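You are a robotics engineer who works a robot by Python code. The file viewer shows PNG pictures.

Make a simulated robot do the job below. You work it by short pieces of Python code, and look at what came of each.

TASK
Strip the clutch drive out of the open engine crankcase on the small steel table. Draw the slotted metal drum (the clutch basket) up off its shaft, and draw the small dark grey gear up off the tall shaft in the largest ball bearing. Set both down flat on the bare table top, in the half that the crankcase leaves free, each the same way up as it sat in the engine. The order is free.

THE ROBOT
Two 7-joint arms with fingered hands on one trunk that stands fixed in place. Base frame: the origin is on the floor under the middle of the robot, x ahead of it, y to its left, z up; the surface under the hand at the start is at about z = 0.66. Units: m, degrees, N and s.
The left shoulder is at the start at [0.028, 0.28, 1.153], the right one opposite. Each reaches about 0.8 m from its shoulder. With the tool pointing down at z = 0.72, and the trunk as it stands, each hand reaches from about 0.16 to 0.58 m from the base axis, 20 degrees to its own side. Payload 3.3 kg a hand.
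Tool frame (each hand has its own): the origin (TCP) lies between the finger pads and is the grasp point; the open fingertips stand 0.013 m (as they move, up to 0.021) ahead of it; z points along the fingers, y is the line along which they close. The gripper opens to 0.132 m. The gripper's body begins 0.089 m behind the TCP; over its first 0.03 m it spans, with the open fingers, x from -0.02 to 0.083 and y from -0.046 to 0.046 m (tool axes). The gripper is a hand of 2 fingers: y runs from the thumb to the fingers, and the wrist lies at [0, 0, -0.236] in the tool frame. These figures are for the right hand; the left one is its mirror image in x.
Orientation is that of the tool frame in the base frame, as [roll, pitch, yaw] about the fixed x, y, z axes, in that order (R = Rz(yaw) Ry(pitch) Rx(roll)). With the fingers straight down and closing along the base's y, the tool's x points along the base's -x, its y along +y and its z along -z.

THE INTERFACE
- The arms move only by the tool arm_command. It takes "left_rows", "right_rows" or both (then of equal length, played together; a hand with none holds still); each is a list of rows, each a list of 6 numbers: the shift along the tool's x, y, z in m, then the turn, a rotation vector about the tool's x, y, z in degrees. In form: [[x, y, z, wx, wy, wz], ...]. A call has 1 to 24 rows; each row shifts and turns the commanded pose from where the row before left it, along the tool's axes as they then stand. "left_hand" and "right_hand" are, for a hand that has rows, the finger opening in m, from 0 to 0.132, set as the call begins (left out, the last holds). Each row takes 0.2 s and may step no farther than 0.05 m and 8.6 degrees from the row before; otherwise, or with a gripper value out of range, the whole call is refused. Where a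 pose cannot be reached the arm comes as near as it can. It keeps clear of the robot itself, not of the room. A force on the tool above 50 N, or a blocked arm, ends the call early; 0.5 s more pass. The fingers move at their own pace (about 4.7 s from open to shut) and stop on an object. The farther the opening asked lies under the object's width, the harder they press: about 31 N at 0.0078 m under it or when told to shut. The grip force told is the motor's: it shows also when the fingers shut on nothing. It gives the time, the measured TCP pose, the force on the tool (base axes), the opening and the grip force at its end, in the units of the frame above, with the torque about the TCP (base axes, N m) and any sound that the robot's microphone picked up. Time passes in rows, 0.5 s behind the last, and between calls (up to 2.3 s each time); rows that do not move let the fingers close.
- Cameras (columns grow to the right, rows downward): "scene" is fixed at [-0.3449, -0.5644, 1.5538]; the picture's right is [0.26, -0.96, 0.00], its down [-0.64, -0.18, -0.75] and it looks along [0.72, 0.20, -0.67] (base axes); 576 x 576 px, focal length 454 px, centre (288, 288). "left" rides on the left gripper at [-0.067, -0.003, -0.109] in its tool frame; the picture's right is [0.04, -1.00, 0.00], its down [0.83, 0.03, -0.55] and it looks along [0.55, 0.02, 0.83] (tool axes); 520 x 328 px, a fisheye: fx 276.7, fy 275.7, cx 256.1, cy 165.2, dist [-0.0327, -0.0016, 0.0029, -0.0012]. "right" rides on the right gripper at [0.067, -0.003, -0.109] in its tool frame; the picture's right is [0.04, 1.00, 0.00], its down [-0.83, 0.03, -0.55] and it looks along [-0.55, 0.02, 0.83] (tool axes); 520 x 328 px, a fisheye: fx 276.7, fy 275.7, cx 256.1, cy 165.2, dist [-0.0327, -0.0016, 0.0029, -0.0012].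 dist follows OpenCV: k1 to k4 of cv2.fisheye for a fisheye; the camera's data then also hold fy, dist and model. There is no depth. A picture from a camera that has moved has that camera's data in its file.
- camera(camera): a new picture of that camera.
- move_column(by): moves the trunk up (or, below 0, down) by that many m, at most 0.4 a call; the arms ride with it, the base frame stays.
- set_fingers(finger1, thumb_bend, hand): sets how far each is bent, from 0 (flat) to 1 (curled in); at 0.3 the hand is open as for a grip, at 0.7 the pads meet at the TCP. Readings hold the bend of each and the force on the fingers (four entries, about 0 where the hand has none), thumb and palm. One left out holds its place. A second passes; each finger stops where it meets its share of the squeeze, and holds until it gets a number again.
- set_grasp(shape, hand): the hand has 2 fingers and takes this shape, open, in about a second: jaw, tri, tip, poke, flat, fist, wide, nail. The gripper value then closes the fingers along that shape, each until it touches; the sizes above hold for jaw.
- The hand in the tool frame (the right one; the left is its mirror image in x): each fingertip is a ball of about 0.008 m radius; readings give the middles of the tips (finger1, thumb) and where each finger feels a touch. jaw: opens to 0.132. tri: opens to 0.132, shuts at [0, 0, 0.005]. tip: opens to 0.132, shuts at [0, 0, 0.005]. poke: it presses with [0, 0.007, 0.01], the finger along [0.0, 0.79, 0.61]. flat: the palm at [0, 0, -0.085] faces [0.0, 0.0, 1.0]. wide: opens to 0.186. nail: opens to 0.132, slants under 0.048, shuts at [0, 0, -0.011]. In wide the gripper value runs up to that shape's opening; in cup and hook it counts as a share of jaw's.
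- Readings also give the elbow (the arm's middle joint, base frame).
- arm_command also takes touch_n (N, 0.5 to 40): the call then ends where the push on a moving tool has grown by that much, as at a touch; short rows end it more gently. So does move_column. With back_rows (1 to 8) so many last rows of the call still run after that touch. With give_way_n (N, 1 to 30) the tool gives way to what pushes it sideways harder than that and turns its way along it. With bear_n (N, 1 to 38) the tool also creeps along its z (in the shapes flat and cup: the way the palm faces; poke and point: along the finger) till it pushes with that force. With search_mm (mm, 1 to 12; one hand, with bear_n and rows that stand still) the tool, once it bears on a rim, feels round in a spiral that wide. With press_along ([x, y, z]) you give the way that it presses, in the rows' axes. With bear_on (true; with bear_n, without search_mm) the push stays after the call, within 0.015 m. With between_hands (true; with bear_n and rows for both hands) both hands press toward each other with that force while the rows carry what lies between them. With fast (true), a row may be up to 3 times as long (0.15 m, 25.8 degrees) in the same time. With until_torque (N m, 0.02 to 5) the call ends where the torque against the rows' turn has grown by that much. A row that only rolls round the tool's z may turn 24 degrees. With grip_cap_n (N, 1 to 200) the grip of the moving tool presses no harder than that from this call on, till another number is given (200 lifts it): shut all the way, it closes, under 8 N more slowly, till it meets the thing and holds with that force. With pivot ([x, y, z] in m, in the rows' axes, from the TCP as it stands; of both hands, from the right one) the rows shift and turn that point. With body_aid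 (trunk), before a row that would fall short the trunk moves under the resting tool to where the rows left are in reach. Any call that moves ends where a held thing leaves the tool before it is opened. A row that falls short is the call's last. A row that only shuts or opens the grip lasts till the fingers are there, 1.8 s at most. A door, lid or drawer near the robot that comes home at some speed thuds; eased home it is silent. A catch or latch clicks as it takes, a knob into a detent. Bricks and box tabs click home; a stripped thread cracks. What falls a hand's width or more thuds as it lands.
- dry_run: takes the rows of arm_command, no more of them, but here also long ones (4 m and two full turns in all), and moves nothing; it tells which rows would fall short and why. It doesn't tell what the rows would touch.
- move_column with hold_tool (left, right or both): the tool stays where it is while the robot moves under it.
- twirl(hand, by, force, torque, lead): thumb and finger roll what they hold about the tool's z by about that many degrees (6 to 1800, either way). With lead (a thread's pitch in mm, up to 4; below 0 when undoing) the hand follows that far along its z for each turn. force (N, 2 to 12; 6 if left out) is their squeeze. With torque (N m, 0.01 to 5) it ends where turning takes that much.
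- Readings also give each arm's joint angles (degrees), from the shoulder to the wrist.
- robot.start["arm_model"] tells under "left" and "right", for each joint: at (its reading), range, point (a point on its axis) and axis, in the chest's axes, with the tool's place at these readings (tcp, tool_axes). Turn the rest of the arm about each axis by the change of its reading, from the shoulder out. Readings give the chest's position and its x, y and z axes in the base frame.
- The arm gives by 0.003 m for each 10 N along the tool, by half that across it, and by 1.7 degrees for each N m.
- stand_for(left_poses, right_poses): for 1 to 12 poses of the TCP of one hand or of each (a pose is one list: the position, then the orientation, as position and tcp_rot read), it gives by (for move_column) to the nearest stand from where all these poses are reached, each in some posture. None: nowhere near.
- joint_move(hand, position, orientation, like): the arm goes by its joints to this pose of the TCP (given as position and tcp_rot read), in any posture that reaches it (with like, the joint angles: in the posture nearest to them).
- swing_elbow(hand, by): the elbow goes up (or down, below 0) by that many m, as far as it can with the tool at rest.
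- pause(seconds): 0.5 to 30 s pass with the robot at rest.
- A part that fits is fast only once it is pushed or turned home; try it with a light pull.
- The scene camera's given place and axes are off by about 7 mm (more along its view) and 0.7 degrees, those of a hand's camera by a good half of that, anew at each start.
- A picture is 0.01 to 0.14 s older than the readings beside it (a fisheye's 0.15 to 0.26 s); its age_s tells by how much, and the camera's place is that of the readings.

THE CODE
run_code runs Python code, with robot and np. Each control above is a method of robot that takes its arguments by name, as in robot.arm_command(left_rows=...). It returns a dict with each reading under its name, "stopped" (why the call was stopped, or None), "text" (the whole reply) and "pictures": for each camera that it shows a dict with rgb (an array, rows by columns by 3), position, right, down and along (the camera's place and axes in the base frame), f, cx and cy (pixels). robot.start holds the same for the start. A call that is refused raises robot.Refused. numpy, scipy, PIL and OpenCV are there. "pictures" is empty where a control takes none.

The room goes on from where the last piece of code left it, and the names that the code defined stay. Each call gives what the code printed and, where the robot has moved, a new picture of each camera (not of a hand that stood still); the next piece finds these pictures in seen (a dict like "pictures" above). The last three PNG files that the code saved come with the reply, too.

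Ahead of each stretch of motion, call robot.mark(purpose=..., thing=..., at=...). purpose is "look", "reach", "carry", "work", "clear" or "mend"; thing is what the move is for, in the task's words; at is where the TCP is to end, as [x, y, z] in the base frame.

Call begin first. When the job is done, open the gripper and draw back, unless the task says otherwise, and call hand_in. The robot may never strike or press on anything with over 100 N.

Request:
begin()

```text
The code runs in /workdir/runs/start0.
time: 0.0
left_position: [0.4411, 0.1725, 1.1211]
left_tcp_rot: [180.0, -0.1, -180.0]
left_contact_force: [0.2, 0.2, -0.5]
left_torque: [-0.02, 0.03, 0.0]
left_finger_gap: 0.132
left_finger_force: 0.0
left_shape: jaw
left_bend: [0.3, 0.3]
left_finger forces: [0.0, 0.0, 0.0, 0.1, 0.0, 0.1]
left_fingertips: [[-0.0005, 0.0745, 0.005], [0.0, -0.0746, 0.0049]]
left_joint angles: [144.2, -5.1, -140.9, 59.8, -80.3, 70.1, -134.8]
left_elbow: [0.2243, 0.2365, 1.368]
right_position: [0.2922, -0.4022, 1.1206]
right_tcp_rot: [179.9, 0.0, 179.9]
right_contact_force: [0.3, -0.3, 0.1]
right_torque: [-0.01, 0.04, 0.01]
right_finger_gap: 0.1319
right_finger_force: 0.1
right_shape: jaw
right_bend: [0.3, 0.3]
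right_finger forces: [0.1, 0.0, 0.0, 0.0, 0.1, 0.0]
right_fingertips: [[0.0003, 0.0742, 0.0054], [0.0, -0.0746, 0.0048]]
right_joint angles: [-0.5, 146.5, 20.5, 108.8, -76.3, 56.7, 38.8]
right_elbow: [0.0651, -0.4337, 1.3993]
trunk travel left (down, up): [-0.435, 0.326]
chest position: [0.0127, -0.0027, 1.1531]
chest axes: [[0.9991, 0.0002, -0.0414], [-0.0002, 1.0, 0.0013], [0.0414, -0.0013, 0.9991]]
at 0 s; pictures: scene, right, left
```

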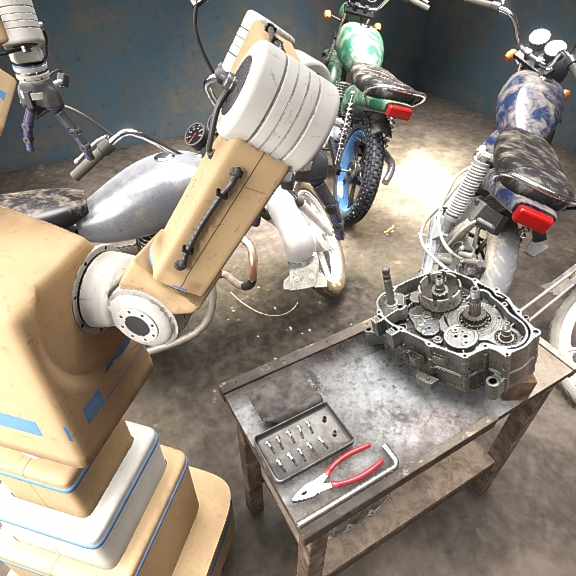

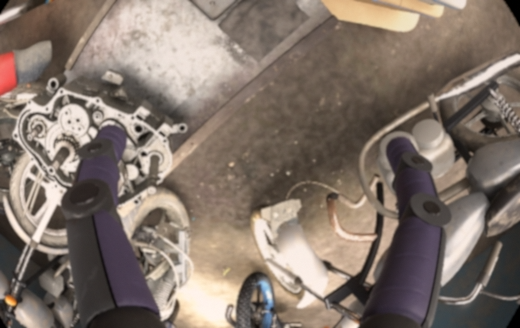

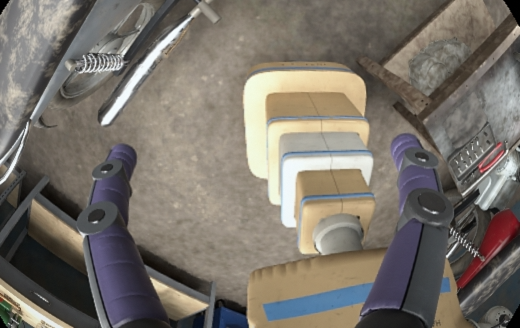

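```python
from PIL import Image
import cv2, json
S=robot.start
print(S.keys())
for k,p in S['pictures'].items():
    print(k,{a:(b if a!='rgb' else b.shape) for a,b in p.items()})
print(S['arm_model'])
def crop(p,box,s,name):
    im=Image.fromarray(np.asarray(p['rgb']).astype(np.uint8)).crop(box)
    im=im.resize((int(im.width*s),int(im.height*s)),Image.BICUBIC); im.save(name)
crop(S['pictures']['scene'],(350,240,576,420),5,'a.png')
crop(S['pictures']['scene'],(200,250,576,576),3,'b.png')
crop(S['pictures']['right'],(0,0,300,240),4,'c.png')
```

```text
dict_keys(['stopped', 'text', 'time', 'left_position', 'left_tcp_rot', 'left_contact_force', 'left_torque', 'left_finger_gap', 'left_finger_force', 'left_shape', 'left_bend', 'left_finger forces', 'left_fingertips', 'left_joint angles', 'left_elbow', 'right_position', 'right_tcp_rot', 'right_contact_force', 'right_torque', 'right_finger_gap', 'right_finger_force', 'right_shape', 'right_bend', 'right_finger forces', 'right_fingertips', 'right_joint angles', 'right_elbow', 'trunk travel left (down, up)', 'chest position', 'chest axes', 'pictures', 'arm_model'])
scene {'position': array([-0.3449, -0.5644,  1.5538]), 'right': array([ 0.2638, -0.9646,  0.    ]), 'down': array([-0.6418, -0.1755, -0.7465]), 'along': array([ 0.72  ,  0.1969, -0.6654]), 'f': 454.5, 'cx': 288.0, 'cy': 288.0, 'age_s': 0.114, 'rgb': (576, 576, 3)}
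right {'position': array([ 0.2251, -0.4043,  1.2298]), 'right': array([-0.042 ,  0.9992, -0.    ]), 'down': array([0.8325, 0.0351, 0.5529]), 'along': array([ 0.5524,  0.0232, -0.8332]), 'f': 276.7, 'cx': 256.1, 'cy': 165.2, 'fy': 275.7, 'dist': array([-0.0327, -0.0016,  0.0029, -0.0012]), 'model': 'fisheye', 'age_s': 0.227, 'rgb': (328, 520, 3)}
left {'position': array([0.5061, 0.1707, 1.2294]), 'right': array([-0.0399, -0.9992, -0.0022]), 'down': array([-0.8317,  0.0321,  0.5544]), 'along': array([-0.5538,  0.0239, -0.8323]), 'f': 276.7, 'cx': 256.1, 'cy': 165.2, 'fy': 275.7, 'dist': array([-0.0327, -0.0016,  0.0029, -0.0012]), 'model': 'fisheye', 'age_s': 0.197, 'rgb': (328, 520, 3)}
{'left': {'at': [144.23, -5.09, -140.9, 59.83, -80.33, 70.15, -134.81], 'range': [[-66.0, 170.0], [-23.0, 147.0], [-147.0, 147.0], [2.0, 144.0], [-84.0, 84.0], [-115.0, 115.0], [-172.0, 172.0]], 'point': [[0.0163, 0.2157, 0.0006], [0.0164, 0.2817, 0.0005], [0.067, 0.2741, 0.0713], [0.2021, 0.2384, 0.2223], [0.3679, 0.1288, 0.2449], [0.4161, 0.1757, 0.2229], [0.4185, 0.1757, 0.1679]], 'axis': [[-0.0001, -1.0, 0.0013], [-0.8132, 0.0008, 0.5819], [-0.5796, 0.0877, -0.8101], [0.5531, 0.7725, -0.312], [-0.2003, -0.2403, -0.9498], [-0.7044, 0.7092, -0.0309], [-0.0429, 0.0009, 0.9991]], 'slides': [False, False, False, False, False, False, False], 'tcp': [0.4262, 0.1755, -0.0133], 'tool_axes': [[-0.9991, -0.0005, -0.0429], [-0.0004, 1.0, -0.0009], [0.0429, -0.0009, -0.9991]]}, 'right': {'at': [-0.52, 146.5, 20.54, 108.82, -76.34, 56.66, 38.79], 'range': [[-66.0, 170.0], [-23.0, 147.0], [-147.0, 147.0], [2.0, 144.0], [-84.0, 84.0], [-115.0, 115.0], [-172.0, 172.0]], 'point': [[0.0163, -0.2127, 0.0011], [0.0163, -0.2787, 0.0012], [0.0168, -0.3268, 0.0741], [0.0443, -0.4308, 0.2495], [0.2284, -0.3529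, 0.2555], [0.2671, -0.399, 0.2183], [0.2696, -0.3991, 0.1634]], 'axis': [[-0.0001, -1.0, 0.0013], [-1.0, 0.0001, 0.006], [0.0049, -0.5509, 0.8346], [-0.3477, 0.7816, 0.5179], [0.3072, -0.427, 0.8505], [0.7786, 0.6266, 0.0333], [0.0441, -0.0017, -0.999]], 'slides': [False, False, False, False, False, False, False], 'tcp': [0.2776, -0.3994, -0.0178], 'tool_axes': [[-0.999, -0.0001, -0.0441], [0.0, 1.0, -0.0017], [0.0441, -0.0017, -0.999]]}}
at 0 s; pictures: a.png, b.png, c.png
```

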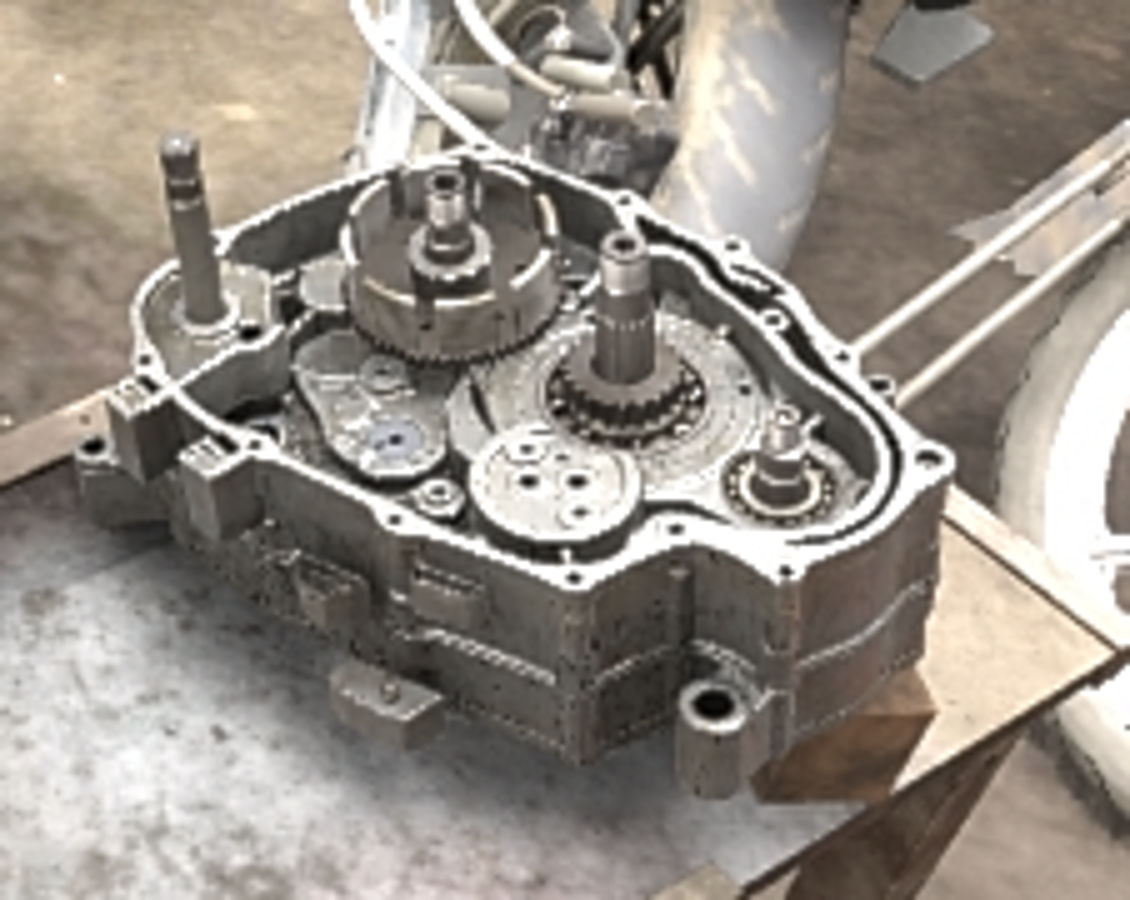

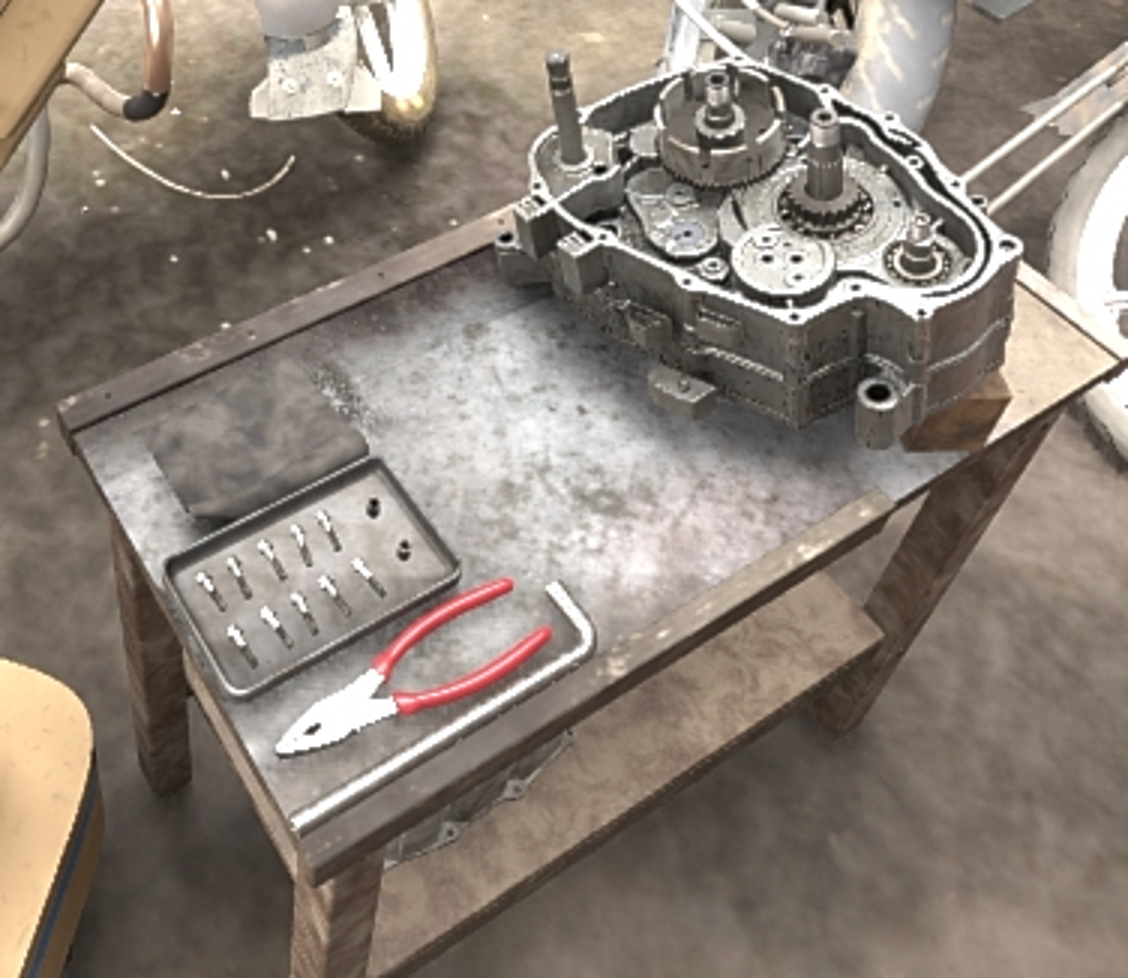

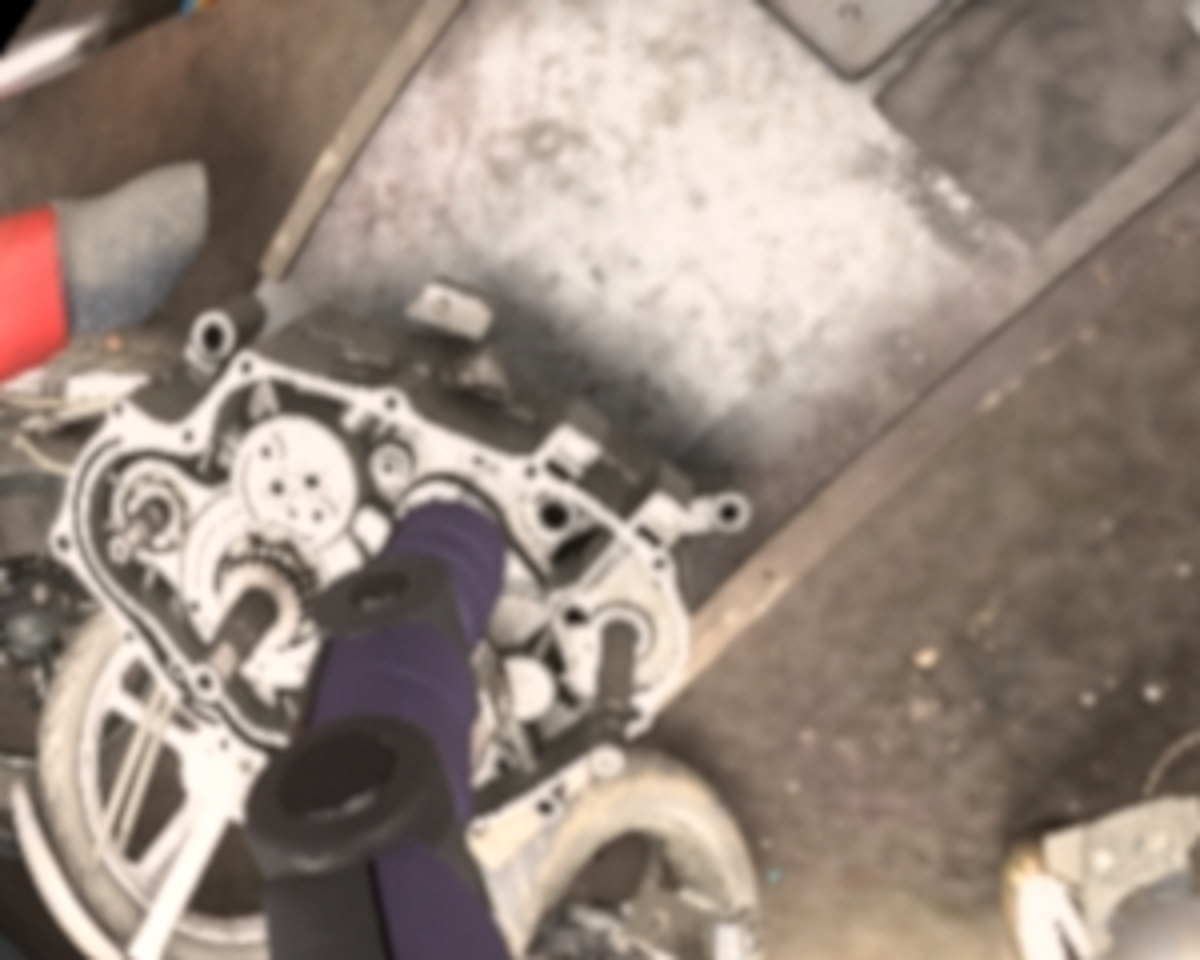

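```python
from scipy.spatial.transform import Rotation as Rot
from scipy.optimize import least_squares
np.set_printoptions(precision=4,suppress=True)
def ray(p,u,v):
    if p.get('model')=='fisheye':
        x=(u-p['cx'])/p['f']; y=(v-p['cy'])/p['fy']
        rd=np.hypot(x,y); th=rd; k=p['dist']
        for _ in range(20):
            th=rd/(1+k[0]*th**2+k[1]*th**4+k[2]*th**6+k[3]*th**8)
        d=np.array([x/max(rd,1e-9)*np.sin(th),y/max(rd,1e-9)*np.sin(th),np.cos(th)])
    else:
        d=np.array([(u-p['cx'])/p['f'],(v-p['cy'])/p['f'],1.]); d/=np.linalg.norm(d)
    w=d[0]*np.array(p['right'])+d[1]*np.array(p['down'])+d[2]*np.array(p['along'])
    return np.array(p['position']),w/np.linalg.norm(w)
def proj(p,X):
    X=np.atleast_2d(X)-np.array(p['position'])
    x=X@np.array(p['right']);y=X@np.array(p['down']);z=X@np.array(p['along'])
    if p.get('model')=='fisheye':
        r=np.hypot(x,y);th=np.arctan2(r,z);k=p['dist']
        rd=th*(1+k[0]*th**2+k[1]*th**4+k[2]*th**6+k[3]*th**8)
        return np.c_[p['cx']+p['f']*rd*x/np.maximum(r,1e-9),p['cy']+p['fy']*rd*y/np.maximum(r,1e-9)]
    return np.c_[p['cx']+p['f']*x/z,p['cy']+p['f']*y/z]
def onz(p,u,v,z):
    o,d=ray(p,u,v); return o+d*(z-o[2])/d[2]
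def tri(obs):
    A=np.zeros((3,3));b=np.zeros(3)
    rs=[ray(*o) for o in obs]
    for o,d in rs:
        M=np.eye(3)-np.outer(d,d);A+=M;b+=M@o
    X=np.linalg.solve(A,b)
    return X,[round(float(np.linalg.norm(np.cross(X-o,d))),4) for o,d in rs]
sc=S['pictures']['scene'];r0=S['pictures']['right']
F={'crank':((622,244),(205,681)),'lug1':((712,704),(212,337)),'lug2':((93,444),(729,512)),'kick':((180,143),(606,762)),
'h1':((573,578),(246,366)),'h2':((786,571),(119,409)),'h3':((930,459),(64,541)),'h4':((395,519),(390,402)),'h5':((257,444),(531,470)),'h6':((675,528),(189,437)),
'w1':((528,481),(311,481)),'w2':((576,481),(277,487)),'bal':((786,414),(121,548))}
for k,(a,b) in F.items():
    print(k,tri([(sc,350+a[0]/5,240+a[1]/5),(r0,b[0]/4,b[1]/4)]))
print('tray corner',tri([(sc,200+378/3,250+458/3),(r0,850/4,76/4)]))
print('rail end',tri([(sc,200+885/3,250+495/3),(r0,268/4,276/4)]))
for n,(u,v) in {'c1':(60,405),'c2':(310,860),'c3':(1125,360),'tray1':(378,458),'tray2':(460,575),'cloth':(305,362),'cl2':(368,445),'pl':(510,583),'key':(552,585),'key2':(592,645),'case':(800,425),'rail':(880,488),'railL':(500,240)}.items():
    print(n,onz(sc,200+u/3,250+v/3,0.66))
```

```text
crank (array([ 0.4608, -0.759 ,  0.9084]), [0.0034, 0.0034])
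lug1 (array([ 0.3438, -0.8308,  0.7612]), [0.0027, 0.0027])
lug2 (array([ 0.4863, -0.5537,  0.6968]), [0.0015, 0.0015])
kick (array([ 0.5135, -0.5695,  0.8806]), [0.0026, 0.0026])
h1 (array([ 0.346 , -0.7592,  0.8188]), [0.0023, 0.0023])
h2 (array([ 0.3521, -0.8368,  0.841 ]), [0.0024, 0.0024])
h3 (array([ 0.4125, -0.8918,  0.8614]), [0.0031, 0.0031])
h4 (array([ 0.3772, -0.6891,  0.7999]), [0.0019, 0.0019])
h5 (array([ 0.4223, -0.6276,  0.7831]), [0.0009, 0.0009])
h6 (array([ 0.3741, -0.7977,  0.8315]), [0.0027, 0.0027])
w1 (array([ 0.4137, -0.7452,  0.8032]), [0.0028, 0.0028])
w2 (array([ 0.4133, -0.7641,  0.8093]), [0.0029, 0.0029])
bal (array([ 0.4135, -0.8326,  0.8703]), [0.0025, 0.0025])
tray corner (array([ 0.2545, -0.4893,  0.6713]), [0.0007, 0.0007])
rail end (array([ 0.3358, -0.8657,  0.657 ]), [0.0028, 0.0028])
c1 [ 0.2442 -0.2352  0.66  ]
c2 [-0.0305 -0.5075  0.66  ]
c3 [ 0.5162 -1.0603  0.66  ]
tray1 [ 0.2625 -0.489   0.66  ]
tray2 [ 0.1819 -0.5655  0.66  ]
cloth [ 0.337  -0.4127  0.66  ]
cl2 [ 0.272  -0.4792  0.66  ]
pl [ 0.1851 -0.6007  0.66  ]
key [ 0.1914 -0.6297  0.66  ]
key2 [ 0.1538 -0.6611  0.66  ]
case [ 0.3795 -0.8022  0.66  ]
rail [ 0.3363 -0.8592  0.66  ]
railL [ 0.5148 -0.5477  0.66  ]
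at 0 s; pictures: none, as the robot has not moved
```

```python
P={k:tri([(sc,350+a[0]/5,240+a[1]/5),(r0,b[0]/4,b[1]/4)])[0] for k,(a,b) in F.items()}
H=np.array([P['h%d'%i] for i in range(1,7)])
hc=H.mean(0);n=np.linalg.svd(H-hc)[2][2];n*=np.sign(n[2]);print(n,np.degrees(np.arccos(n[2])),(H-hc)@n)
for k in P: print(k,(P[k]-hc)@n)
def onplane(p,u,v,c,n):
    o,d=ray(p,u,v);return o+d*((c-o)@n)/(d@n)
for h in [0,0.02,0.04,0.05,0.06]:
    print(h,'bshaft',onplane(sc,350+445/5,240+182/5,hc+h*n,n),'brim',onplane(sc,350+450/5,240+236/5,hc+h*n,n),'gear',onplane(sc,350+626/5,240+366/5,hc+(h-0.02)*n,n))
def rpy(R): return Rot.from_matrix(R).as_euler('xyz',degrees=True)
def Rof(e): return Rot.from_euler('xyz',e,degrees=True).as_matrix()
def frame(zdir,yaw,lean=0):
    z=np.array(zdir,float);z/=np.linalg.norm(z)
    y=np.array([-np.sin(np.radians(yaw)),np.cos(np.radians(yaw)),0]);y-=z*(y@z);y/=np.linalg.norm(y)
    R=np.c_[np.cross(y,z),y,z]
    return R@Rot.from_euler('y',lean,degrees=True).as_matrix()
G=P['crank']-0.08*n
for yaw in [-135,-90,-45,0,45,90,135,180]:
  for lean in [0]:
    R=frame(-n,yaw,lean)
    try:
        r=robot.stand_for(right_poses=[list(G)+list(rpy(R)),list(G+0.11*n)+list(rpy(R))]);print(yaw,lean,r['text'])
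    except Exception as e: print(e)
```

```text
[-0.0491  0.2832  0.9578] 16.701557168546064 [ 0.0003 -0.0007  0.0002  0.0005 -0.0004  0.0002]
crank 0.08051523526549947
lug1 -0.07504593386515004
lug2 -0.06525296556552669
kick 0.1049392873718292
h1 0.00025340090258516517
h2 -0.0007148127590480106
h3 0.00023013286320334517
h4 0.0004727146345173948
h5 -0.0003942044878428754
h6 0.00015276884658509148
w1 -0.013987983618584651
w2 -0.01349116164959155
bal 0.02549653061215533
0 bshaft [ 0.5981 -0.7007  0.8141] brim [ 0.5578 -0.7043  0.8131] gear [ 0.487  -0.7848  0.8124]
0.02 bshaft [ 0.5744 -0.6973  0.8328] brim [ 0.5351 -0.7007  0.8318] gear [ 0.4665 -0.7794  0.8306]
0.04 bshaft [ 0.5506 -0.6938  0.8514] brim [ 0.5123 -0.6972  0.8504] gear [ 0.4461 -0.774   0.8489]
0.05 bshaft [ 0.5387 -0.6921  0.8607] brim [ 0.5009 -0.6954  0.8598] gear [ 0.4359 -0.7713  0.858 ]
0.06 bshaft [ 0.5268 -0.6904  0.8701] brim [ 0.4896 -0.6937  0.8691] gear [ 0.4256 -0.7686  0.8671]
-135 0 by: None
-90 0 by: None
-45 0 by: None
0 0 by: None
45 0 by: None
90 0 by: None
135 0 by: None
180 0 by: None
at 0 s; pictures: scene
```

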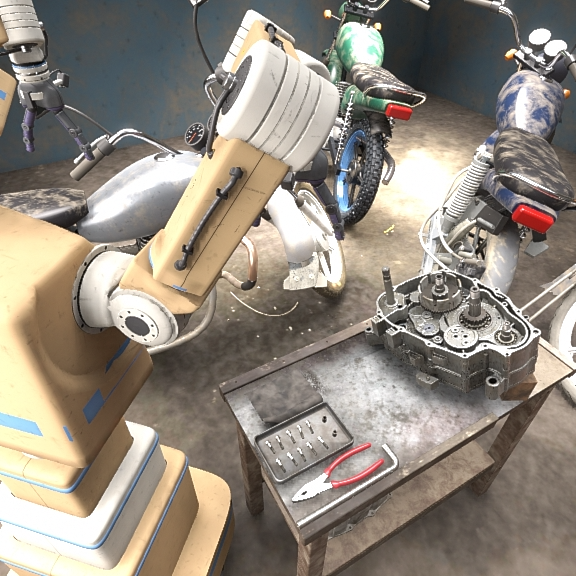

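```python
AM=S['arm_model']['right']
q0=np.array(AM['at']);rng=np.array(AM['range']);PT=np.array(AM['point']);AX=np.array(AM['axis']);AX/=np.linalg.norm(AX,axis=1)[:,None]
CH=(np.array(S['chest position']),np.array(S['chest axes']).T)
def fk(q,ch=None,allp=False):
    ch=ch or CH
    R=np.eye(3);t=np.zeros(3);pts=[]
    for i in range(7):
        pts.append(R@PT[i]+t)
        Ri=Rot.from_rotvec(AX[i]*np.radians(q[i]-q0[i])).as_matrix()
        t=R@(PT[i]-Ri@PT[i])+t;R=R@Ri
    p=ch[0]+ch[1]@(R@np.array(AM['tcp'])+t);Rt=ch[1]@R@np.array(AM['tool_axes']).T
    if allp: return p,Rt,np.array([ch[0]+ch[1]@x for x in pts])
    return p,Rt
print(fk(q0,allp=True))
# max wrist reach
best=0
for q4 in range(2,145,4):
  for q5 in range(-84,85,12):
    q=q0.copy();q[3]=q4;q[4]=q5
    pts=fk(q,allp=True)[2];d=np.linalg.norm(pts[5]-pts[1])
    if d>best: best=d;bq=(q4,q5)
print(best,bq)
print(robot.stand_for(right_poses=[S['right_position']+S['right_tcp_rot']] if isinstance(S['right_position'],list) else [list(S['right_position'])+list(S['right_tcp_rot'])])['text'])
p0=np.array(S['right_position']);R0=Rof(S['right_tcp_rot'])
def rel(pa,Ra,pb,Rb):
    return list(map(float,np.r_[Ra.T@(pb-pa),Rot.from_matrix(Ra.T@Rb).as_rotvec(degrees=True)]))
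R=frame(-n,-45)
print(robot.dry_run(right_rows=[rel(p0,R0,G+0.12*n,R),[0,0,0.12,0,0,0]])['text'])
B=np.array([0.535,-0.70,0.83])
print(robot.dry_run(right_rows=[rel(p0,R0,B+0.10*n,R),[0,0,0.11,0,0,0]])['text'])
```

```text
(array([ 0.2894, -0.402 ,  1.1233]), array([[-0.9999, -0.0003,  0.0027],
       [-0.0002,  1.    , -0.0004],
       [-0.0027, -0.0004, -0.9999]]), array([[ 0.0291, -0.2154,  1.1532],
       [ 0.0291, -0.2814,  1.1533],
       [ 0.0326, -0.3296,  1.226 ],
       [ 0.0674, -0.4338,  1.4   ],
       [ 0.2515, -0.3559,  1.3985],
       [ 0.2887, -0.4019,  1.3596],
       [ 0.2889, -0.402 ,  1.3047]]))
0.5626741081901214 (10, 0)
by: 0.0
right hand would fall short: row 1, 2 (row 1: joint 1 at its end (1 is at the shoulder); short by 0.03 m and 3.0 degrees; no clear posture reaches the last pose from here; it does with the tool turned by [-22.0, -20.0, 5.0] degrees about the base axes; with body_aid the robot looks for a place from which the rows are in reach)
right fingertips at the last pose, as now bent (base frame): [[0.518, -0.733, 0.818], [0.411, -0.832, 0.842]]
right hand would fall short: row 1, 2 (row 1: joint 2 at its end (1 is at the shoulder); short by 0.108 m and 13.0 degrees; no clear posture reaches the last pose from here; with body_aid the robot looks for a place from which the rows are in reach)
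right fingertips at the last pose, as now bent (base frame): [[0.588, -0.654, 0.806], [0.481, -0.753, 0.83]]
at 0 s; pictures: scene
```

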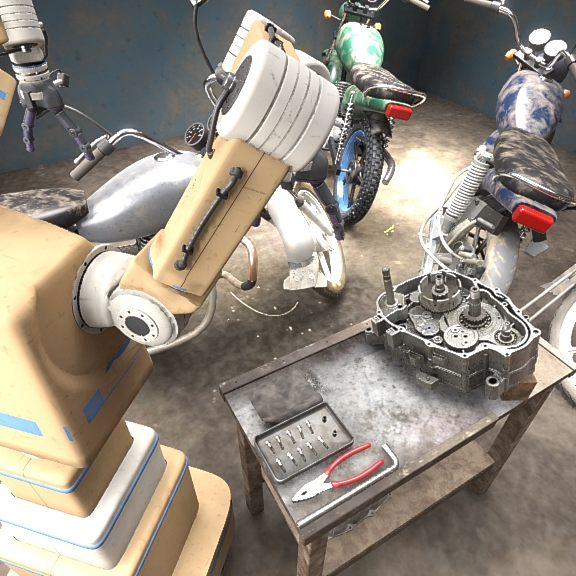

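```python
import time
def sf(poses):
    r=robot.stand_for(right_poses=[list(map(float,list(p)+list(rpy(R)))) for p,R in poses]);return r.get('by',r['text'])
t=time.time()
Rh=frame([1,0,0],0)
for z in [0.7,0.9,1.15,1.4]:
    print(z,[(x,sf([(np.array([x,-0.28,z]),Rh)])) for x in [0.76,0.8,0.83,0.86,0.92]])
print(time.time()-t)
```

```text
code5:8: UserWarning: Gimbal lock detected. Setting third angle to zero since it is not possible to uniquely determine all angles.
  print(z,[(x,sf([(np.array([x,-0.28,z]),Rh)])) for x in [0.76,0.8,0.83,0.86,0.92]])
0.7 [(0.76, -0.4), (0.8, -0.4), (0.83, -0.4), (0.86, -0.4), (0.92, None)]
0.9 [(0.76, -0.3), (0.8, -0.3), (0.83, -0.3), (0.86, None), (0.92, None)]
1.15 [(0.76, 0.0), (0.8, None), (0.83, None), (0.86, None), (0.92, None)]
1.4 [(0.76, 0.2), (0.8, None), (0.83, None), (0.86, None), (0.92, None)]
0.9827680587768555
at 0 s; pictures: scene
```

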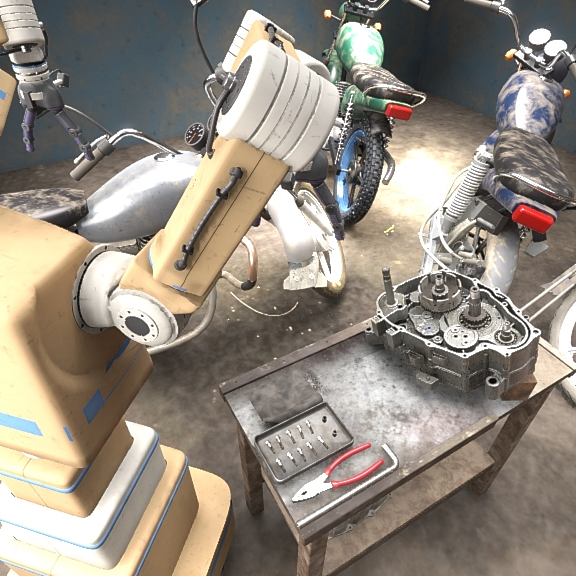

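```python
import warnings;warnings.filterwarnings('ignore')
print(G,B)
for name,C,L in [('gear',G,0.10),('basket',B,0.08)]:
    print(name)
    for yaw in [-90,-75,-60,-45,-30,-15,0]:
        print(yaw,'cam under',[(l,sf([(C,frame(-n,yaw,-l)),(C+L*n,frame(-n,yaw,-l))])) for l in [10,15,20,25,30,35,40,50]])
        print(yaw,'cam over ',[(l,sf([(C,frame(-n,yaw+180,l)),(C+L*n,frame(-n,yaw+180,l))])) for l in [10,15,20,25,30,35,40,50]])
```

```text
[ 0.4648 -0.7816  0.8317] [ 0.535 -0.7    0.83 ]
gear
-90 cam under [(10, None), (15, None), (20, None), (25, -0.2), (30, -0.2), (35, -0.2), (40, -0.2), (50, -0.2)]
-90 cam over  [(10, None), (15, None), (20, None), (25, -0.2), (30, -0.2), (35, -0.2), (40, -0.2), (50, -0.2)]
-75 cam under [(10, None), (15, None), (20, -0.2), (25, -0.1), (30, -0.1), (35, -0.2), (40, -0.2), (50, -0.2)]
-75 cam over  [(10, None), (15, None), (20, -0.2), (25, -0.1), (30, -0.1), (35, -0.2), (40, -0.2), (50, -0.2)]
-60 cam under [(10, None), (15, None), (20, -0.1), (25, -0.1), (30, -0.1), (35, -0.2), (40, -0.2), (50, -0.2)]
-60 cam over  [(10, None), (15, None), (20, -0.1), (25, -0.1), (30, -0.1), (35, -0.2), (40, -0.2), (50, -0.2)]
-45 cam under [(10, None), (15, None), (20, -0.1), (25, -0.1), (30, -0.1), (35, -0.1), (40, -0.2), (50, -0.2)]
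-45 cam over  [(10, None), (15, None), (20, -0.1), (25, -0.1), (30, -0.1), (35, -0.1), (40, -0.2), (50, -0.2)]
-30 cam under [(10, None), (15, None), (20, -0.1), (25, -0.1), (30, -0.1), (35, -0.1), (40, -0.2), (50, -0.2)]
-30 cam over  [(10, None), (15, None), (20, -0.1), (25, -0.1), (30, -0.1), (35, -0.1), (40, -0.2), (50, -0.2)]
-15 cam under [(10, None), (15, None), (20, None), (25, -0.1), (30, -0.1), (35, -0.1), (40, -0.1), (50, -0.2)]
-15 cam over  [(10, None), (15, None), (20, None), (25, -0.1), (30, -0.1), (35, -0.1), (40, -0.1), (50, -0.2)]
0 cam under [(10, None), (15, None), (20, None), (25, None), (30, -0.2), (35, -0.1), (40, -0.1), (50, -0.2)]
0 cam over  [(10, None), (15, None), (20, None), (25, None), (30, -0.2), (35, -0.1), (40, -0.1), (50, -0.2)]
basket
-90 cam under [(10, None), (15, None), (20, None), (25, None), (30, None), (35, -0.2), (40, -0.2), (50, -0.3)]
-90 cam over  [(10, None), (15, None), (20, None), (25, None), (30, None), (35, -0.2), (40, -0.2), (50, -0.3)]
-75 cam under [(10, None), (15, None), (20, None), (25, -0.2), (30, -0.2), (35, -0.2), (40, -0.2), (50, -0.3)]
-75 cam over  [(10, None), (15, None), (20, None), (25, -0.2), (30, -0.2), (35, -0.2), (40, -0.2), (50, -0.3)]
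-60 cam under [(10, None), (15, None), (20, -0.1), (25, -0.2), (30, -0.2), (35, -0.2), (40, -0.2), (50, -0.2)]
-60 cam over  [(10, None), (15, None), (20, -0.1), (25, -0.2), (30, -0.2), (35, -0.2), (40, -0.2), (50, -0.2)]
-45 cam under [(10, None), (15, None), (20, -0.1), (25, -0.1), (30, -0.2), (35, -0.2), (40, -0.2), (50, -0.2)]
-45 cam over  [(10, None), (15, None), (20, -0.1), (25, -0.1), (30, -0.2), (35, -0.2), (40, -0.2), (50, -0.2)]
-30 cam under [(10, None), (15, None), (20, -0.1), (25, -0.1), (30, -0.1), (35, -0.2), (40, -0.2), (50, -0.1)]
-30 cam over  [(10, None), (15, None), (20, -0.1), (25, -0.1), (30, -0.1), (35, -0.2), (40, -0.2), (50, -0.1)]
-15 cam under [(10, None), (15, None), (20, -0.1), (25, -0.1), (30, -0.1), (35, -0.2), (40, -0.2), (50, -0.2)]
-15 cam over  [(10, None), (15, None), (20, -0.1), (25, -0.1), (30, -0.1), (35, -0.2), (40, -0.2), (50, -0.2)]
0 cam under [(10, None), (15, None), (20, None), (25, -0.1), (30, -0.1), (35, -0.1), (40, -0.1), (50, -0.2)]
0 cam over  [(10, None), (15, None), (20, None), (25, -0.1), (30, -0.1), (35, -0.1), (40, -0.1), (50, -0.2)]
at 0 s; pictures: scene
```

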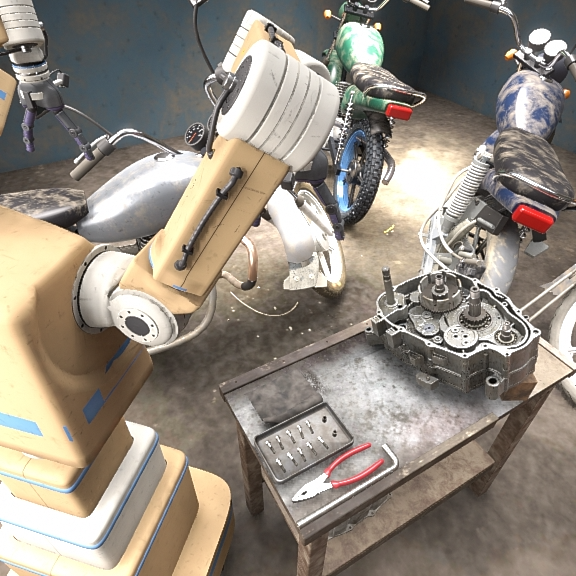

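```python
# reach envelope per trunk height
for z in [1.15,1.05,0.95,0.85,0.75]:
    lo,hi=0.7,0.95;b=None
    for _ in range(7):
        m=(lo+hi)/2;r=sf([(np.array([m,-0.28,z]),Rh)])
        if r is None: hi=m
        else: lo=m;b=r
    print(z,round(lo,3),b)
def ik(p,R,qi,ch=None,wq=0.0,qref=None):
    def f(q):
        a,b=fk(q,ch)
        e=np.r_[(a-p)*100,Rot.from_matrix(R.T@b).as_rotvec()*20]
        if wq: e=np.r_[e,wq*(q-(qref if qref is not None else qi))/100]
        return e
    s=least_squares(f,np.clip(qi,rng[:,0]+.01,rng[:,1]-.01),bounds=(rng[:,0],rng[:,1]),max_nfev=60)
    return s.x,np.linalg.norm(s.fun[:6])
TC=np.array([0.38,-0.648,0.66]);U=np.array([0.703,-0.711,0]);V=np.array([0.711,0.703,0])
PB=TC-0.10*U+0.07*V;PG=TC-0.09*U-0.06*V
print(PB,PG)
Z=np.array([0,0,1.])
for lean in [25,28,32]:
  for py in [-20,-45]:
    print(lean,py,sf([(B,frame(-n,-22,-lean)),(B+0.08*n,frame(-n,-22,-lean)),(G,frame(-n,-40,-lean)),(G+0.1*n,frame(-n,-40,-lean)),(PB+0.025*Z,frame(-Z,py,-lean)),(PG+0.012*Z,frame(-Z,py,-lean))]))
```

```text
1.15 0.8 -0.1
1.05 0.813 -0.2
0.95 0.833 -0.3
0.85 0.858 -0.4
0.75 0.868 -0.4
[ 0.3595 -0.5277  0.66  ] [ 0.2741 -0.6262  0.66  ]
25 -20 -0.1
25 -45 -0.1
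28 -20 -0.1
28 -45 -0.1
32 -20 -0.1
32 -45 -0.1
at 0 s; pictures: scene
```

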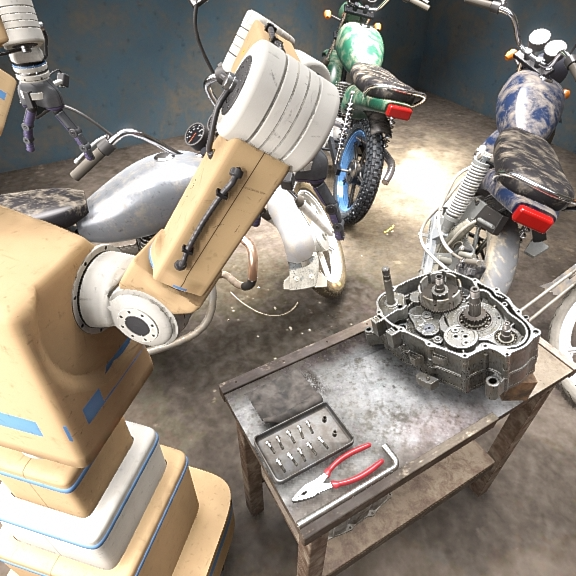

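```python
CH2=(np.array([0.033,-0.0027,1.153-0.14]),Rot.from_euler('y',6,degrees=True).as_matrix())
rs=np.random.RandomState(0)
def margin(q): return np.minimum(q-rng[:,0],rng[:,1]-q)
def sols(p,R,ch,N=30):
    out=[]
    for _ in range(N):
        q,e=ik(p,R,rs.uniform(rng[:,0],rng[:,1]),ch)
        if e<0.02: out.append(q)
    out.sort(key=lambda q:(q[1]>90,q[2]))
    return out
LOOK=(np.array([0.43,-0.65,1.0]),frame(-n,-30,0))
for nm,(p,R) in {'look':LOOK,'B':(B,frame(-n,-22,-27)),'G':(G,frame(-n,-40,-27)),'PB':(PB+0.025*Z,frame(-Z,-35,-27))}.items():
    print(nm)
    for q in sols(p,R,CH2,24): print('  ',q.round(0),'elbow',fk(q,CH2,True)[2][3],'m',margin(q).min().round(0))
```

```text
look
   [ 119.   31.  -47.    2.   66. -115. -163.] elbow [ 0.2809 -0.4152  1.1309] m 0.0
   [ 126.   42.   -8.    2.  -66. -114.  -40.] elbow [ 0.2231 -0.4748  1.1464] m 0.0
   [ 126.   42.   -8.    2.  -66. -114.  -40.] elbow [ 0.2231 -0.4749  1.1464] m 0.0
   [ 126.   43.   -7.    2.  -67. -115.  -40.] elbow [ 0.2235 -0.4753  1.1453] m 0.0
   [ 126.   43.   -7.    2.  -67. -115.  -40.] elbow [ 0.2235 -0.4753  1.1453] m 0.0
   [146.  24. 126.  44.  47.  74. 116.] elbow [ 0.2263 -0.4207  1.1991] m 21.0
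   [145.  27. 127.  37.  56.  76. 125.] elbow [ 0.226  -0.4341  1.1886] m 20.0
   [144.  28. 127.  36.  58.  77. 126.] elbow [ 0.2259 -0.437   1.1862] m 20.0
   [144.  28. 127.  35.  58.  77. 127.] elbow [ 0.2258 -0.4381  1.1852] m 20.0
   [143.  30. 129.  32.  61.  79. 130.] elbow [ 0.2255 -0.4445  1.1796] m 18.0
   [143.  32. 132.  28.  64.  82. 133.] elbow [ 0.2251 -0.4523  1.172 ] m 15.0
   [122.  28. 138.   5. -68. 107.  16.] elbow [ 0.2801 -0.4365  1.1033] m 3.0
B
   [ 113.   63. -105.   55.  -63.  -15.    7.] elbow [ 0.1998 -0.529   1.0527] m 21.0
   [ 91.  63. -60.  50. -70. -33.  -8.] elbow [ 0.2034 -0.53    1.0145] m 14.0
   [ 84.  62. -44.  50. -71. -41. -14.] elbow [ 0.2059 -0.5282  0.9999] m 13.0
   [ 66.  51.   3.  52. -67. -69. -38.] elbow [ 0.2192 -0.5102  0.9464] m 17.0
   [ 62.  47.  13.  55. -62. -76. -48.] elbow [ 0.2246 -0.5002  0.929 ] m 22.0
   [  61.   31.   18.   64.   39.  -85. -145.] elbow [ 0.2661 -0.4382  0.8943] m 27.0
   [ 86.  19.  49.  49.  71. -46. 158.] elbow [ 0.3161 -0.3985  0.9861] m 13.0
   [ 90.  18.  58.  50.  70. -37. 151.] elbow [ 0.319  -0.3942  1.002 ] m 14.0
   [126.  21. 129.  66.  29.  12.  95.] elbow [ 0.2866 -0.4076  1.1279] m 18.0
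   [-41. 139.  -9.  68. -19.  14.  54.] elbow [ 0.2275 -0.4743  1.1415] m 8.0
   [-41. 134.   3.  66. -29.  11.  45.] elbow [ 0.2168 -0.4903  1.1304] m 13.0
G
   [ 113.   73. -100.   54.  -62.  -22.   13.] elbow [ 0.1591 -0.551   1.0408] m 22.0
   [ 92.  73. -67.  52. -66. -33.   3.] elbow [ 0.1601 -0.5521  1.0173] m 18.0
   [ 87.  72. -57.  52. -67. -36.   1.] elbow [ 0.1608 -0.5518  1.0106] m 17.0
   [ 72.  70. -31.  51. -68. -46.  -8.] elbow [ 0.164  -0.5495  0.9894] m 16.0
   [ 70.  69. -26.  51. -68. -48. -10.] elbow [ 0.1648 -0.5488  0.9849] m 16.0
   [ 64.  66. -12.  52. -67. -55. -16.] elbow [ 0.1679 -0.5455  0.9706] m 17.0
   [ 56.  60.   9.  54. -63. -67. -29.] elbow [ 0.1756 -0.5361  0.9435] m 21.0
   [ 49.  42.  30.  68.  -5. -84. -94.] elbow [ 0.2088 -0.4866  0.8782] m 31.0
   [ 49.  47.  30.  64. -35. -82. -66.] elbow [ 0.1956 -0.5049  0.8931] m 33.0
   [ 49.  47.  30.  65. -35. -82. -66.] elbow [ 0.1957 -0.5047  0.8929] m 33.0
   [ 49.  47.  30.  65. -35. -82. -66.] elbow [ 0.1957 -0.5047  0.8929] m 33.0
   [ 49.  42.  30.  68.  -7. -84. -92.] elbow [ 0.2078 -0.4877  0.8786] m 31.0
   [ 49.  45.  31.  66. -26. -83. -75.] elbow [ 0.1997 -0.4981  0.886 ] m 32.0
   [ 85.  27.  54.  51.  67. -42. 167.] elbow [ 0.2979 -0.4329  0.9831] m 5.0
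   [-39. 138. -26.  68. -10.  12.  72.] elbow [ 0.2133 -0.4852  1.1434] m 9.0
   [-38. 136. -23.  68. -14.  12.  69.] elbow [ 0.2082 -0.4901  1.1419] m 11.0
   [-37. 134. -18.  67. -19.  11.  65.] elbow [ 0.2009 -0.4974  1.1387] m 13.0
   [-35. 124.   2.  64. -36.   5.  48.] elbow [ 0.1783 -0.5221  1.1175] m 23.0
PB
   [ 109.   87. -117.  122.  -67.  -32.   66.] elbow [ 0.0926 -0.5707  1.0098] m 17.0
   [ 69.  87. -75. 122. -70. -32.  65.] elbow [ 0.0902 -0.5708  1.0003] m 14.0
   [ 47.  87. -52. 122. -71. -33.  65.] elbow [ 0.0888 -0.5707  0.9944] m 13.0
   [ 13.  80. -11. 121. -80. -35.  63.] elbow [ 0.0839 -0.5675  0.9626] m 4.0
   [ 11.  77.  -5. 121. -84. -36.  63.] elbow [ 0.083  -0.5648  0.9481] m 0.0
   [ 11.  77.  -5. 121. -84. -36.  63.] elbow [ 0.083  -0.5646  0.9476] m 0.0
   [   4.   28.   13.  123.   54. -110. -111.] elbow [ 0.0693 -0.4248  0.7583] m 5.0
   [   7.   18.   24.  124.   33. -108. -106.] elbow [ 0.0799 -0.3816  0.7393] m 7.0
   [  23.   -3.   53.  124.  -22. -107.  -91.] elbow [ 0.1506 -0.2884  0.7381] m 8.0
   [  54.  -10.   93.  121.  -82. -114.  -76.] elbow [ 0.267  -0.2595  0.8184] m 1.0
   [130.  17. 141. 124.  23. -26.  90.] elbow [ 0.2881 -0.3829  1.1476] m 6.0
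   [135.  23. 147. 124.  14. -25.  87.] elbow [ 0.268  -0.4099  1.1582] m 0.0
at 0 s; pictures: none, as the robot has not moved
```

```python
RB=frame(-n,-28,-27)
PRE=B-0.17*RB[:,2]
print(PRE,rpy(RB))
for nm,(p,R,ch) in {'pre_up':(PRE+0.14*Z,RB,CH),'Blift':(B+0.08*n,RB,CH2),'Glift':(G+0.10*n,frame(-n,-40,-27),CH2)}.items():
    print(nm)
    for q in sols(p,R,ch,24): print('  ',q.round(0),'elbow',fk(q,ch,True)[2][3],'m',margin(q).min().round(0))
```

```text
[ 0.4605 -0.6215  0.9611] [-163.8574   36.5915  159.3738]
pre_up
   [ 153.   56. -140.   83.  -80.   -6.   41.] elbow [ 0.1338 -0.513   1.2981] m 4.0
   [ 151.   57. -136.   83.  -82.   -8.   40.] elbow [ 0.1358 -0.5157  1.292 ] m 2.0
   [ 150.   58. -132.   82.  -83.   -9.   39.] elbow [ 0.1376 -0.5177  1.2872] m 1.0
   [ 149.   58. -132.   82.  -84.  -10.   39.] elbow [ 0.1379 -0.518   1.2863] m 0.0
   [110.  -1.  68.  82.  83.  -8. 123.] elbow [ 0.3027 -0.3006  1.2547] m 1.0
   [116.  -3.  77.  85.  75.  -2. 119.] elbow [ 0.2941 -0.2925  1.2765] m 9.0
   [118.  -4.  81.  86.  71.   0. 117.] elbow [ 0.2892 -0.2899  1.2867] m 13.0
   [-31. 122.  49.  82. -84. -10.  39.] elbow [ 0.1381 -0.5183  1.2858] m 0.0
Blift
   [105.  59. -64.  50. -84. -41.   4.] elbow [ 0.2171 -0.5174  1.054 ] m 0.0
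   [105.  59. -62.  50. -84. -41.   4.] elbow [ 0.2176 -0.5172  1.0526] m 0.0
   [  76.   35.   -7.   57.   74.  -95. -162.] elbow [ 0.2841 -0.4469  0.9571] m 10.0
   [ 63.  36.  15.  74.  -3. -99. -98.] elbow [ 0.2566 -0.4604  0.9097] m 16.0
   [ 75.  41.  19.  56. -74. -95. -38.] elbow [ 0.2572 -0.481   0.9624] m 10.0
   [ 73.  40.  21.  59. -70. -96. -43.] elbow [ 0.2589 -0.4771  0.9546] m 14.0
   [ 70.  38.  24.  65. -57. -98. -55.] elbow [ 0.2606 -0.4697  0.9385] m 17.0
   [ 96.  17.  42.  50.  84. -41. 156.] elbow [ 0.3223 -0.3847  1.0326] m 0.0
   [122.   9. 100.  66.  53.   7. 121.] elbow [ 0.306  -0.3558  1.1315] m 31.0
   [141.  18. 138.  74.  12.  21.  89.] elbow [ 0.2555 -0.388   1.1905] m 9.0
   [-33. 135.  14.  67. -49.  10.  43.] elbow [ 0.2015 -0.4827  1.1605] m 12.0
   [-33. 135.  14.  67. -49.  10.  43.] elbow [ 0.2014 -0.4834  1.1597] m 12.0
   [-34. 133.  18.  66. -52.   8.  40.] elbow [ 0.2006 -0.4874  1.1547] m 14.0
   [-36. 130.  29.  64. -58.   3.  35.] elbow [ 0.1996 -0.4969  1.1412] m 17.0
   [-64. 120.  93.  53. -80. -28.  11.] elbow [ 0.2101 -0.5179  1.0743] m 2.0
Glift
   [124.  69. -90.  53. -81. -31.  12.] elbow [ 0.1664 -0.542   1.0754] m 3.0
   [121.  69. -84.  52. -82. -34.  11.] elbow [ 0.1679 -0.5422  1.0714] m 2.0
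   [115.  69. -74.  51. -84. -39.   8.] elbow [ 0.1709 -0.5424  1.0642] m 0.0
   [115.  69. -72.  51. -84. -39.   8.] elbow [ 0.1713 -0.5424  1.0634] m 0.0
   [114.  68. -71.  51. -84. -40.   7.] elbow [ 0.1718 -0.5423  1.0622] m 0.0
   [  78.   44.   -3.   54.   79.  -94. -165.] elbow [ 0.2587 -0.482   0.9738] m 5.0
   [  80.   42.   -2.   52.   83.  -90. -170.] elbow [ 0.2651 -0.4766  0.9821] m 1.0
   [  80.   42.   -2.   51.   83.  -90. -171.] elbow [ 0.2656 -0.476   0.9828] m 1.0
   [  62.   46.   11.   72.   29.  -99. -119.] elbow [ 0.2289 -0.4951  0.925 ] m 16.0
   [ 79.  55.  13.  51. -84. -89. -23.] elbow [ 0.213  -0.523   0.9921] m 0.0
   [ 78.  54.  16.  52. -83. -90. -25.] elbow [ 0.2152 -0.5211  0.9882] m 1.0
   [ 60.  45.  22.  75.  -4. -99. -95.] elbow [ 0.227  -0.4937  0.918 ] m 16.0
   [ 67.  46.  30.  67. -53. -99. -57.] elbow [ 0.2296 -0.5007  0.942 ] m 16.0
   [ 99.  26.  43.  51.  84. -39. 157.] elbow [ 0.3008 -0.4269  1.0463] m 0.0
   [102.  24.  51.  53.  81. -32. 153.] elbow [ 0.3027 -0.4203  1.0578] m 3.0
   [132.  18. 106.  70.  42.  13. 114.] elbow [ 0.2699 -0.3976  1.1655] m 38.0
   [-20. 133.  -4.  69. -44.  12.  49.] elbow [ 0.161  -0.497   1.1757] m 14.0
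at 0 s; pictures: none, as the robot has not moved
```

```python
def tochest(p,R,chfrom,chto):
    M=chto[1]@chfrom[1].T
    return chto[0]+M@(p-chfrom[0]),M@R
def dry(poses,start,ch=None):
    rows=[];a=start
    for p,R in poses:
        b=tochest(p,R,ch,CH) if ch else (p,R)
        rows.append(rel(*a,*b));a=b
    return robot.dry_run(right_rows=rows)['text'].split('\n')[0]
for dz,pit,cx in [(0.1,5,0.027),(0.14,6,0.033),(0.18,7.5,0.04)]:
  ch=(np.array([cx,-0.0027,1.153-dz]),Rot.from_euler('y',pit,degrees=True).as_matrix())
  for lean in [24,27,31]:
    RB=frame(-n,-28,-lean);RG=frame(-n,-40,-lean);RP=frame(-Z,-40,-lean)
    route=[(p0-dz*Z,R0),(B-0.17*RB[:,2],RB),(B+0.06*n,RB),(B,RB),(B+0.08*n,RB),(PB+0.28*Z,RP),(PB+0.025*Z,RP),(PB+0.28*Z,RP),(G+0.1*n,RG),(G,RG),(G+0.1*n,RG),(PG+0.25*Z,RP),(PG+0.012*Z,RP)]
    print(dz,lean,dry(route,(p0,R0),ch))
```

```text
0.1 24 every row is in reach
0.1 27 every row is in reach
0.1 31 every row is in reach
0.14 24 every row is in reach
0.14 27 every row is in reach
0.14 31 every row is in reach
0.18 24 every row is in reach
0.18 27 every row is in reach
0.18 31 every row is in reach
at 0 s; pictures: scene
```

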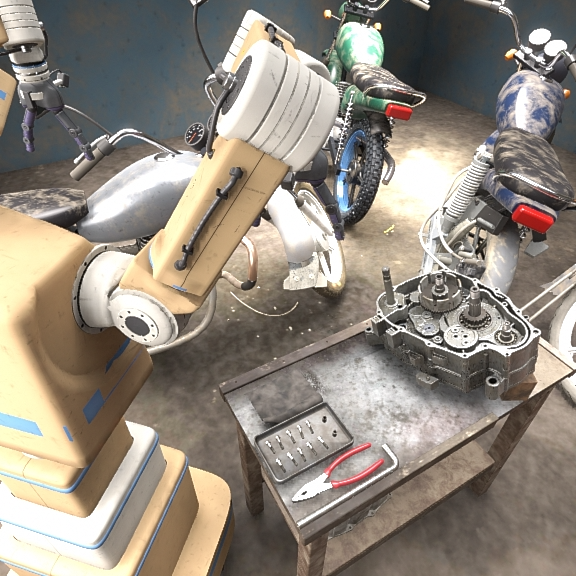

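```python
def shot(cam,N=4):
    ps=[robot.camera(camera=cam)['pictures'][cam] for _ in range(N)]
    p=dict(ps[-1]);p['rgb']=np.mean([np.asarray(x['rgb'],float) for x in ps],0);return p
sc=shot('scene',6);r0=shot('right',6)
robot.mark(purpose='reach',thing='clutch basket',at=[float(x) for x in PRE])
last=robot.move_column(by=-0.14)
print(last['text'])
r1=shot('right');print({k:v for k,v in r1.items() if k!='rgb'})
crop(r1,(0,0,520,328),2.3,'a.png')
```

```text
time: 2.3
left_position: [0.4406, 0.1723, 0.981]
left_tcp_rot: [179.9, -0.1, -180.0]
left_contact_force: [0.5, 0.6, 0.3]
left_torque: [0.03, 0.0, -0.04]
left_finger_gap: 0.132
left_finger_force: 0.0
left_shape: jaw
left_bend: [0.3, 0.3]
left_finger forces: [0.0, 0.0, 0.1, 0.1, 0.0, 0.0]
left_fingertips: [[-0.0005, 0.0745, 0.005], [0.0, -0.0746, 0.0049]]
left_joint angles: [157.6, -1.3, -146.3, 77.3, -50.5, 71.0, -108.0]
left_elbow: [0.2065, 0.2568, 1.2543]
right_position: [0.2911, -0.4024, 0.9802]
right_tcp_rot: [179.9, 0.0, 179.9]
right_contact_force: [0.2, -0.5, 0.4]
right_torque: [0.0, 0.01, -0.01]
right_finger_gap: 0.1319
right_finger_force: 0.0
right_shape: jaw
right_bend: [0.3, 0.3]
right_finger forces: [0.0, 0.0, 0.0, 0.1, 0.1, 0.1]
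right_fingertips: [[0.0003, 0.0742, 0.0054], [0.0, -0.0746, 0.0048]]
right_joint angles: [7.5, 146.4, 18.5, 112.1, -75.3, 57.6, 39.7]
right_elbow: [0.0643, -0.433, 1.2639]
trunk travel left (down, up): [-0.295, 0.466]
chest position: [0.0264, -0.0013, 1.0138]
chest axes: [[0.9936, 0.0001, -0.1132], [0.0, 1.0, 0.0012], [0.1132, -0.0012, 0.9936]]
{'position': array([ 0.2235, -0.4049,  1.0892]), 'right': array([-0.0397,  0.9992,  0.0025]), 'down': array([0.8333, 0.0317, 0.5518]), 'along': array([ 0.5513,  0.0239, -0.834 ]), 'f': 276.7, 'cx': 256.1, 'cy': 165.2, 'fy': 275.7, 'dist': array([-0.0327, -0.0016,  0.0029, -0.0012]), 'model': 'fisheye', 'age_s': 0.228}
at 2 s; pictures: scene, right, left, a.png
```

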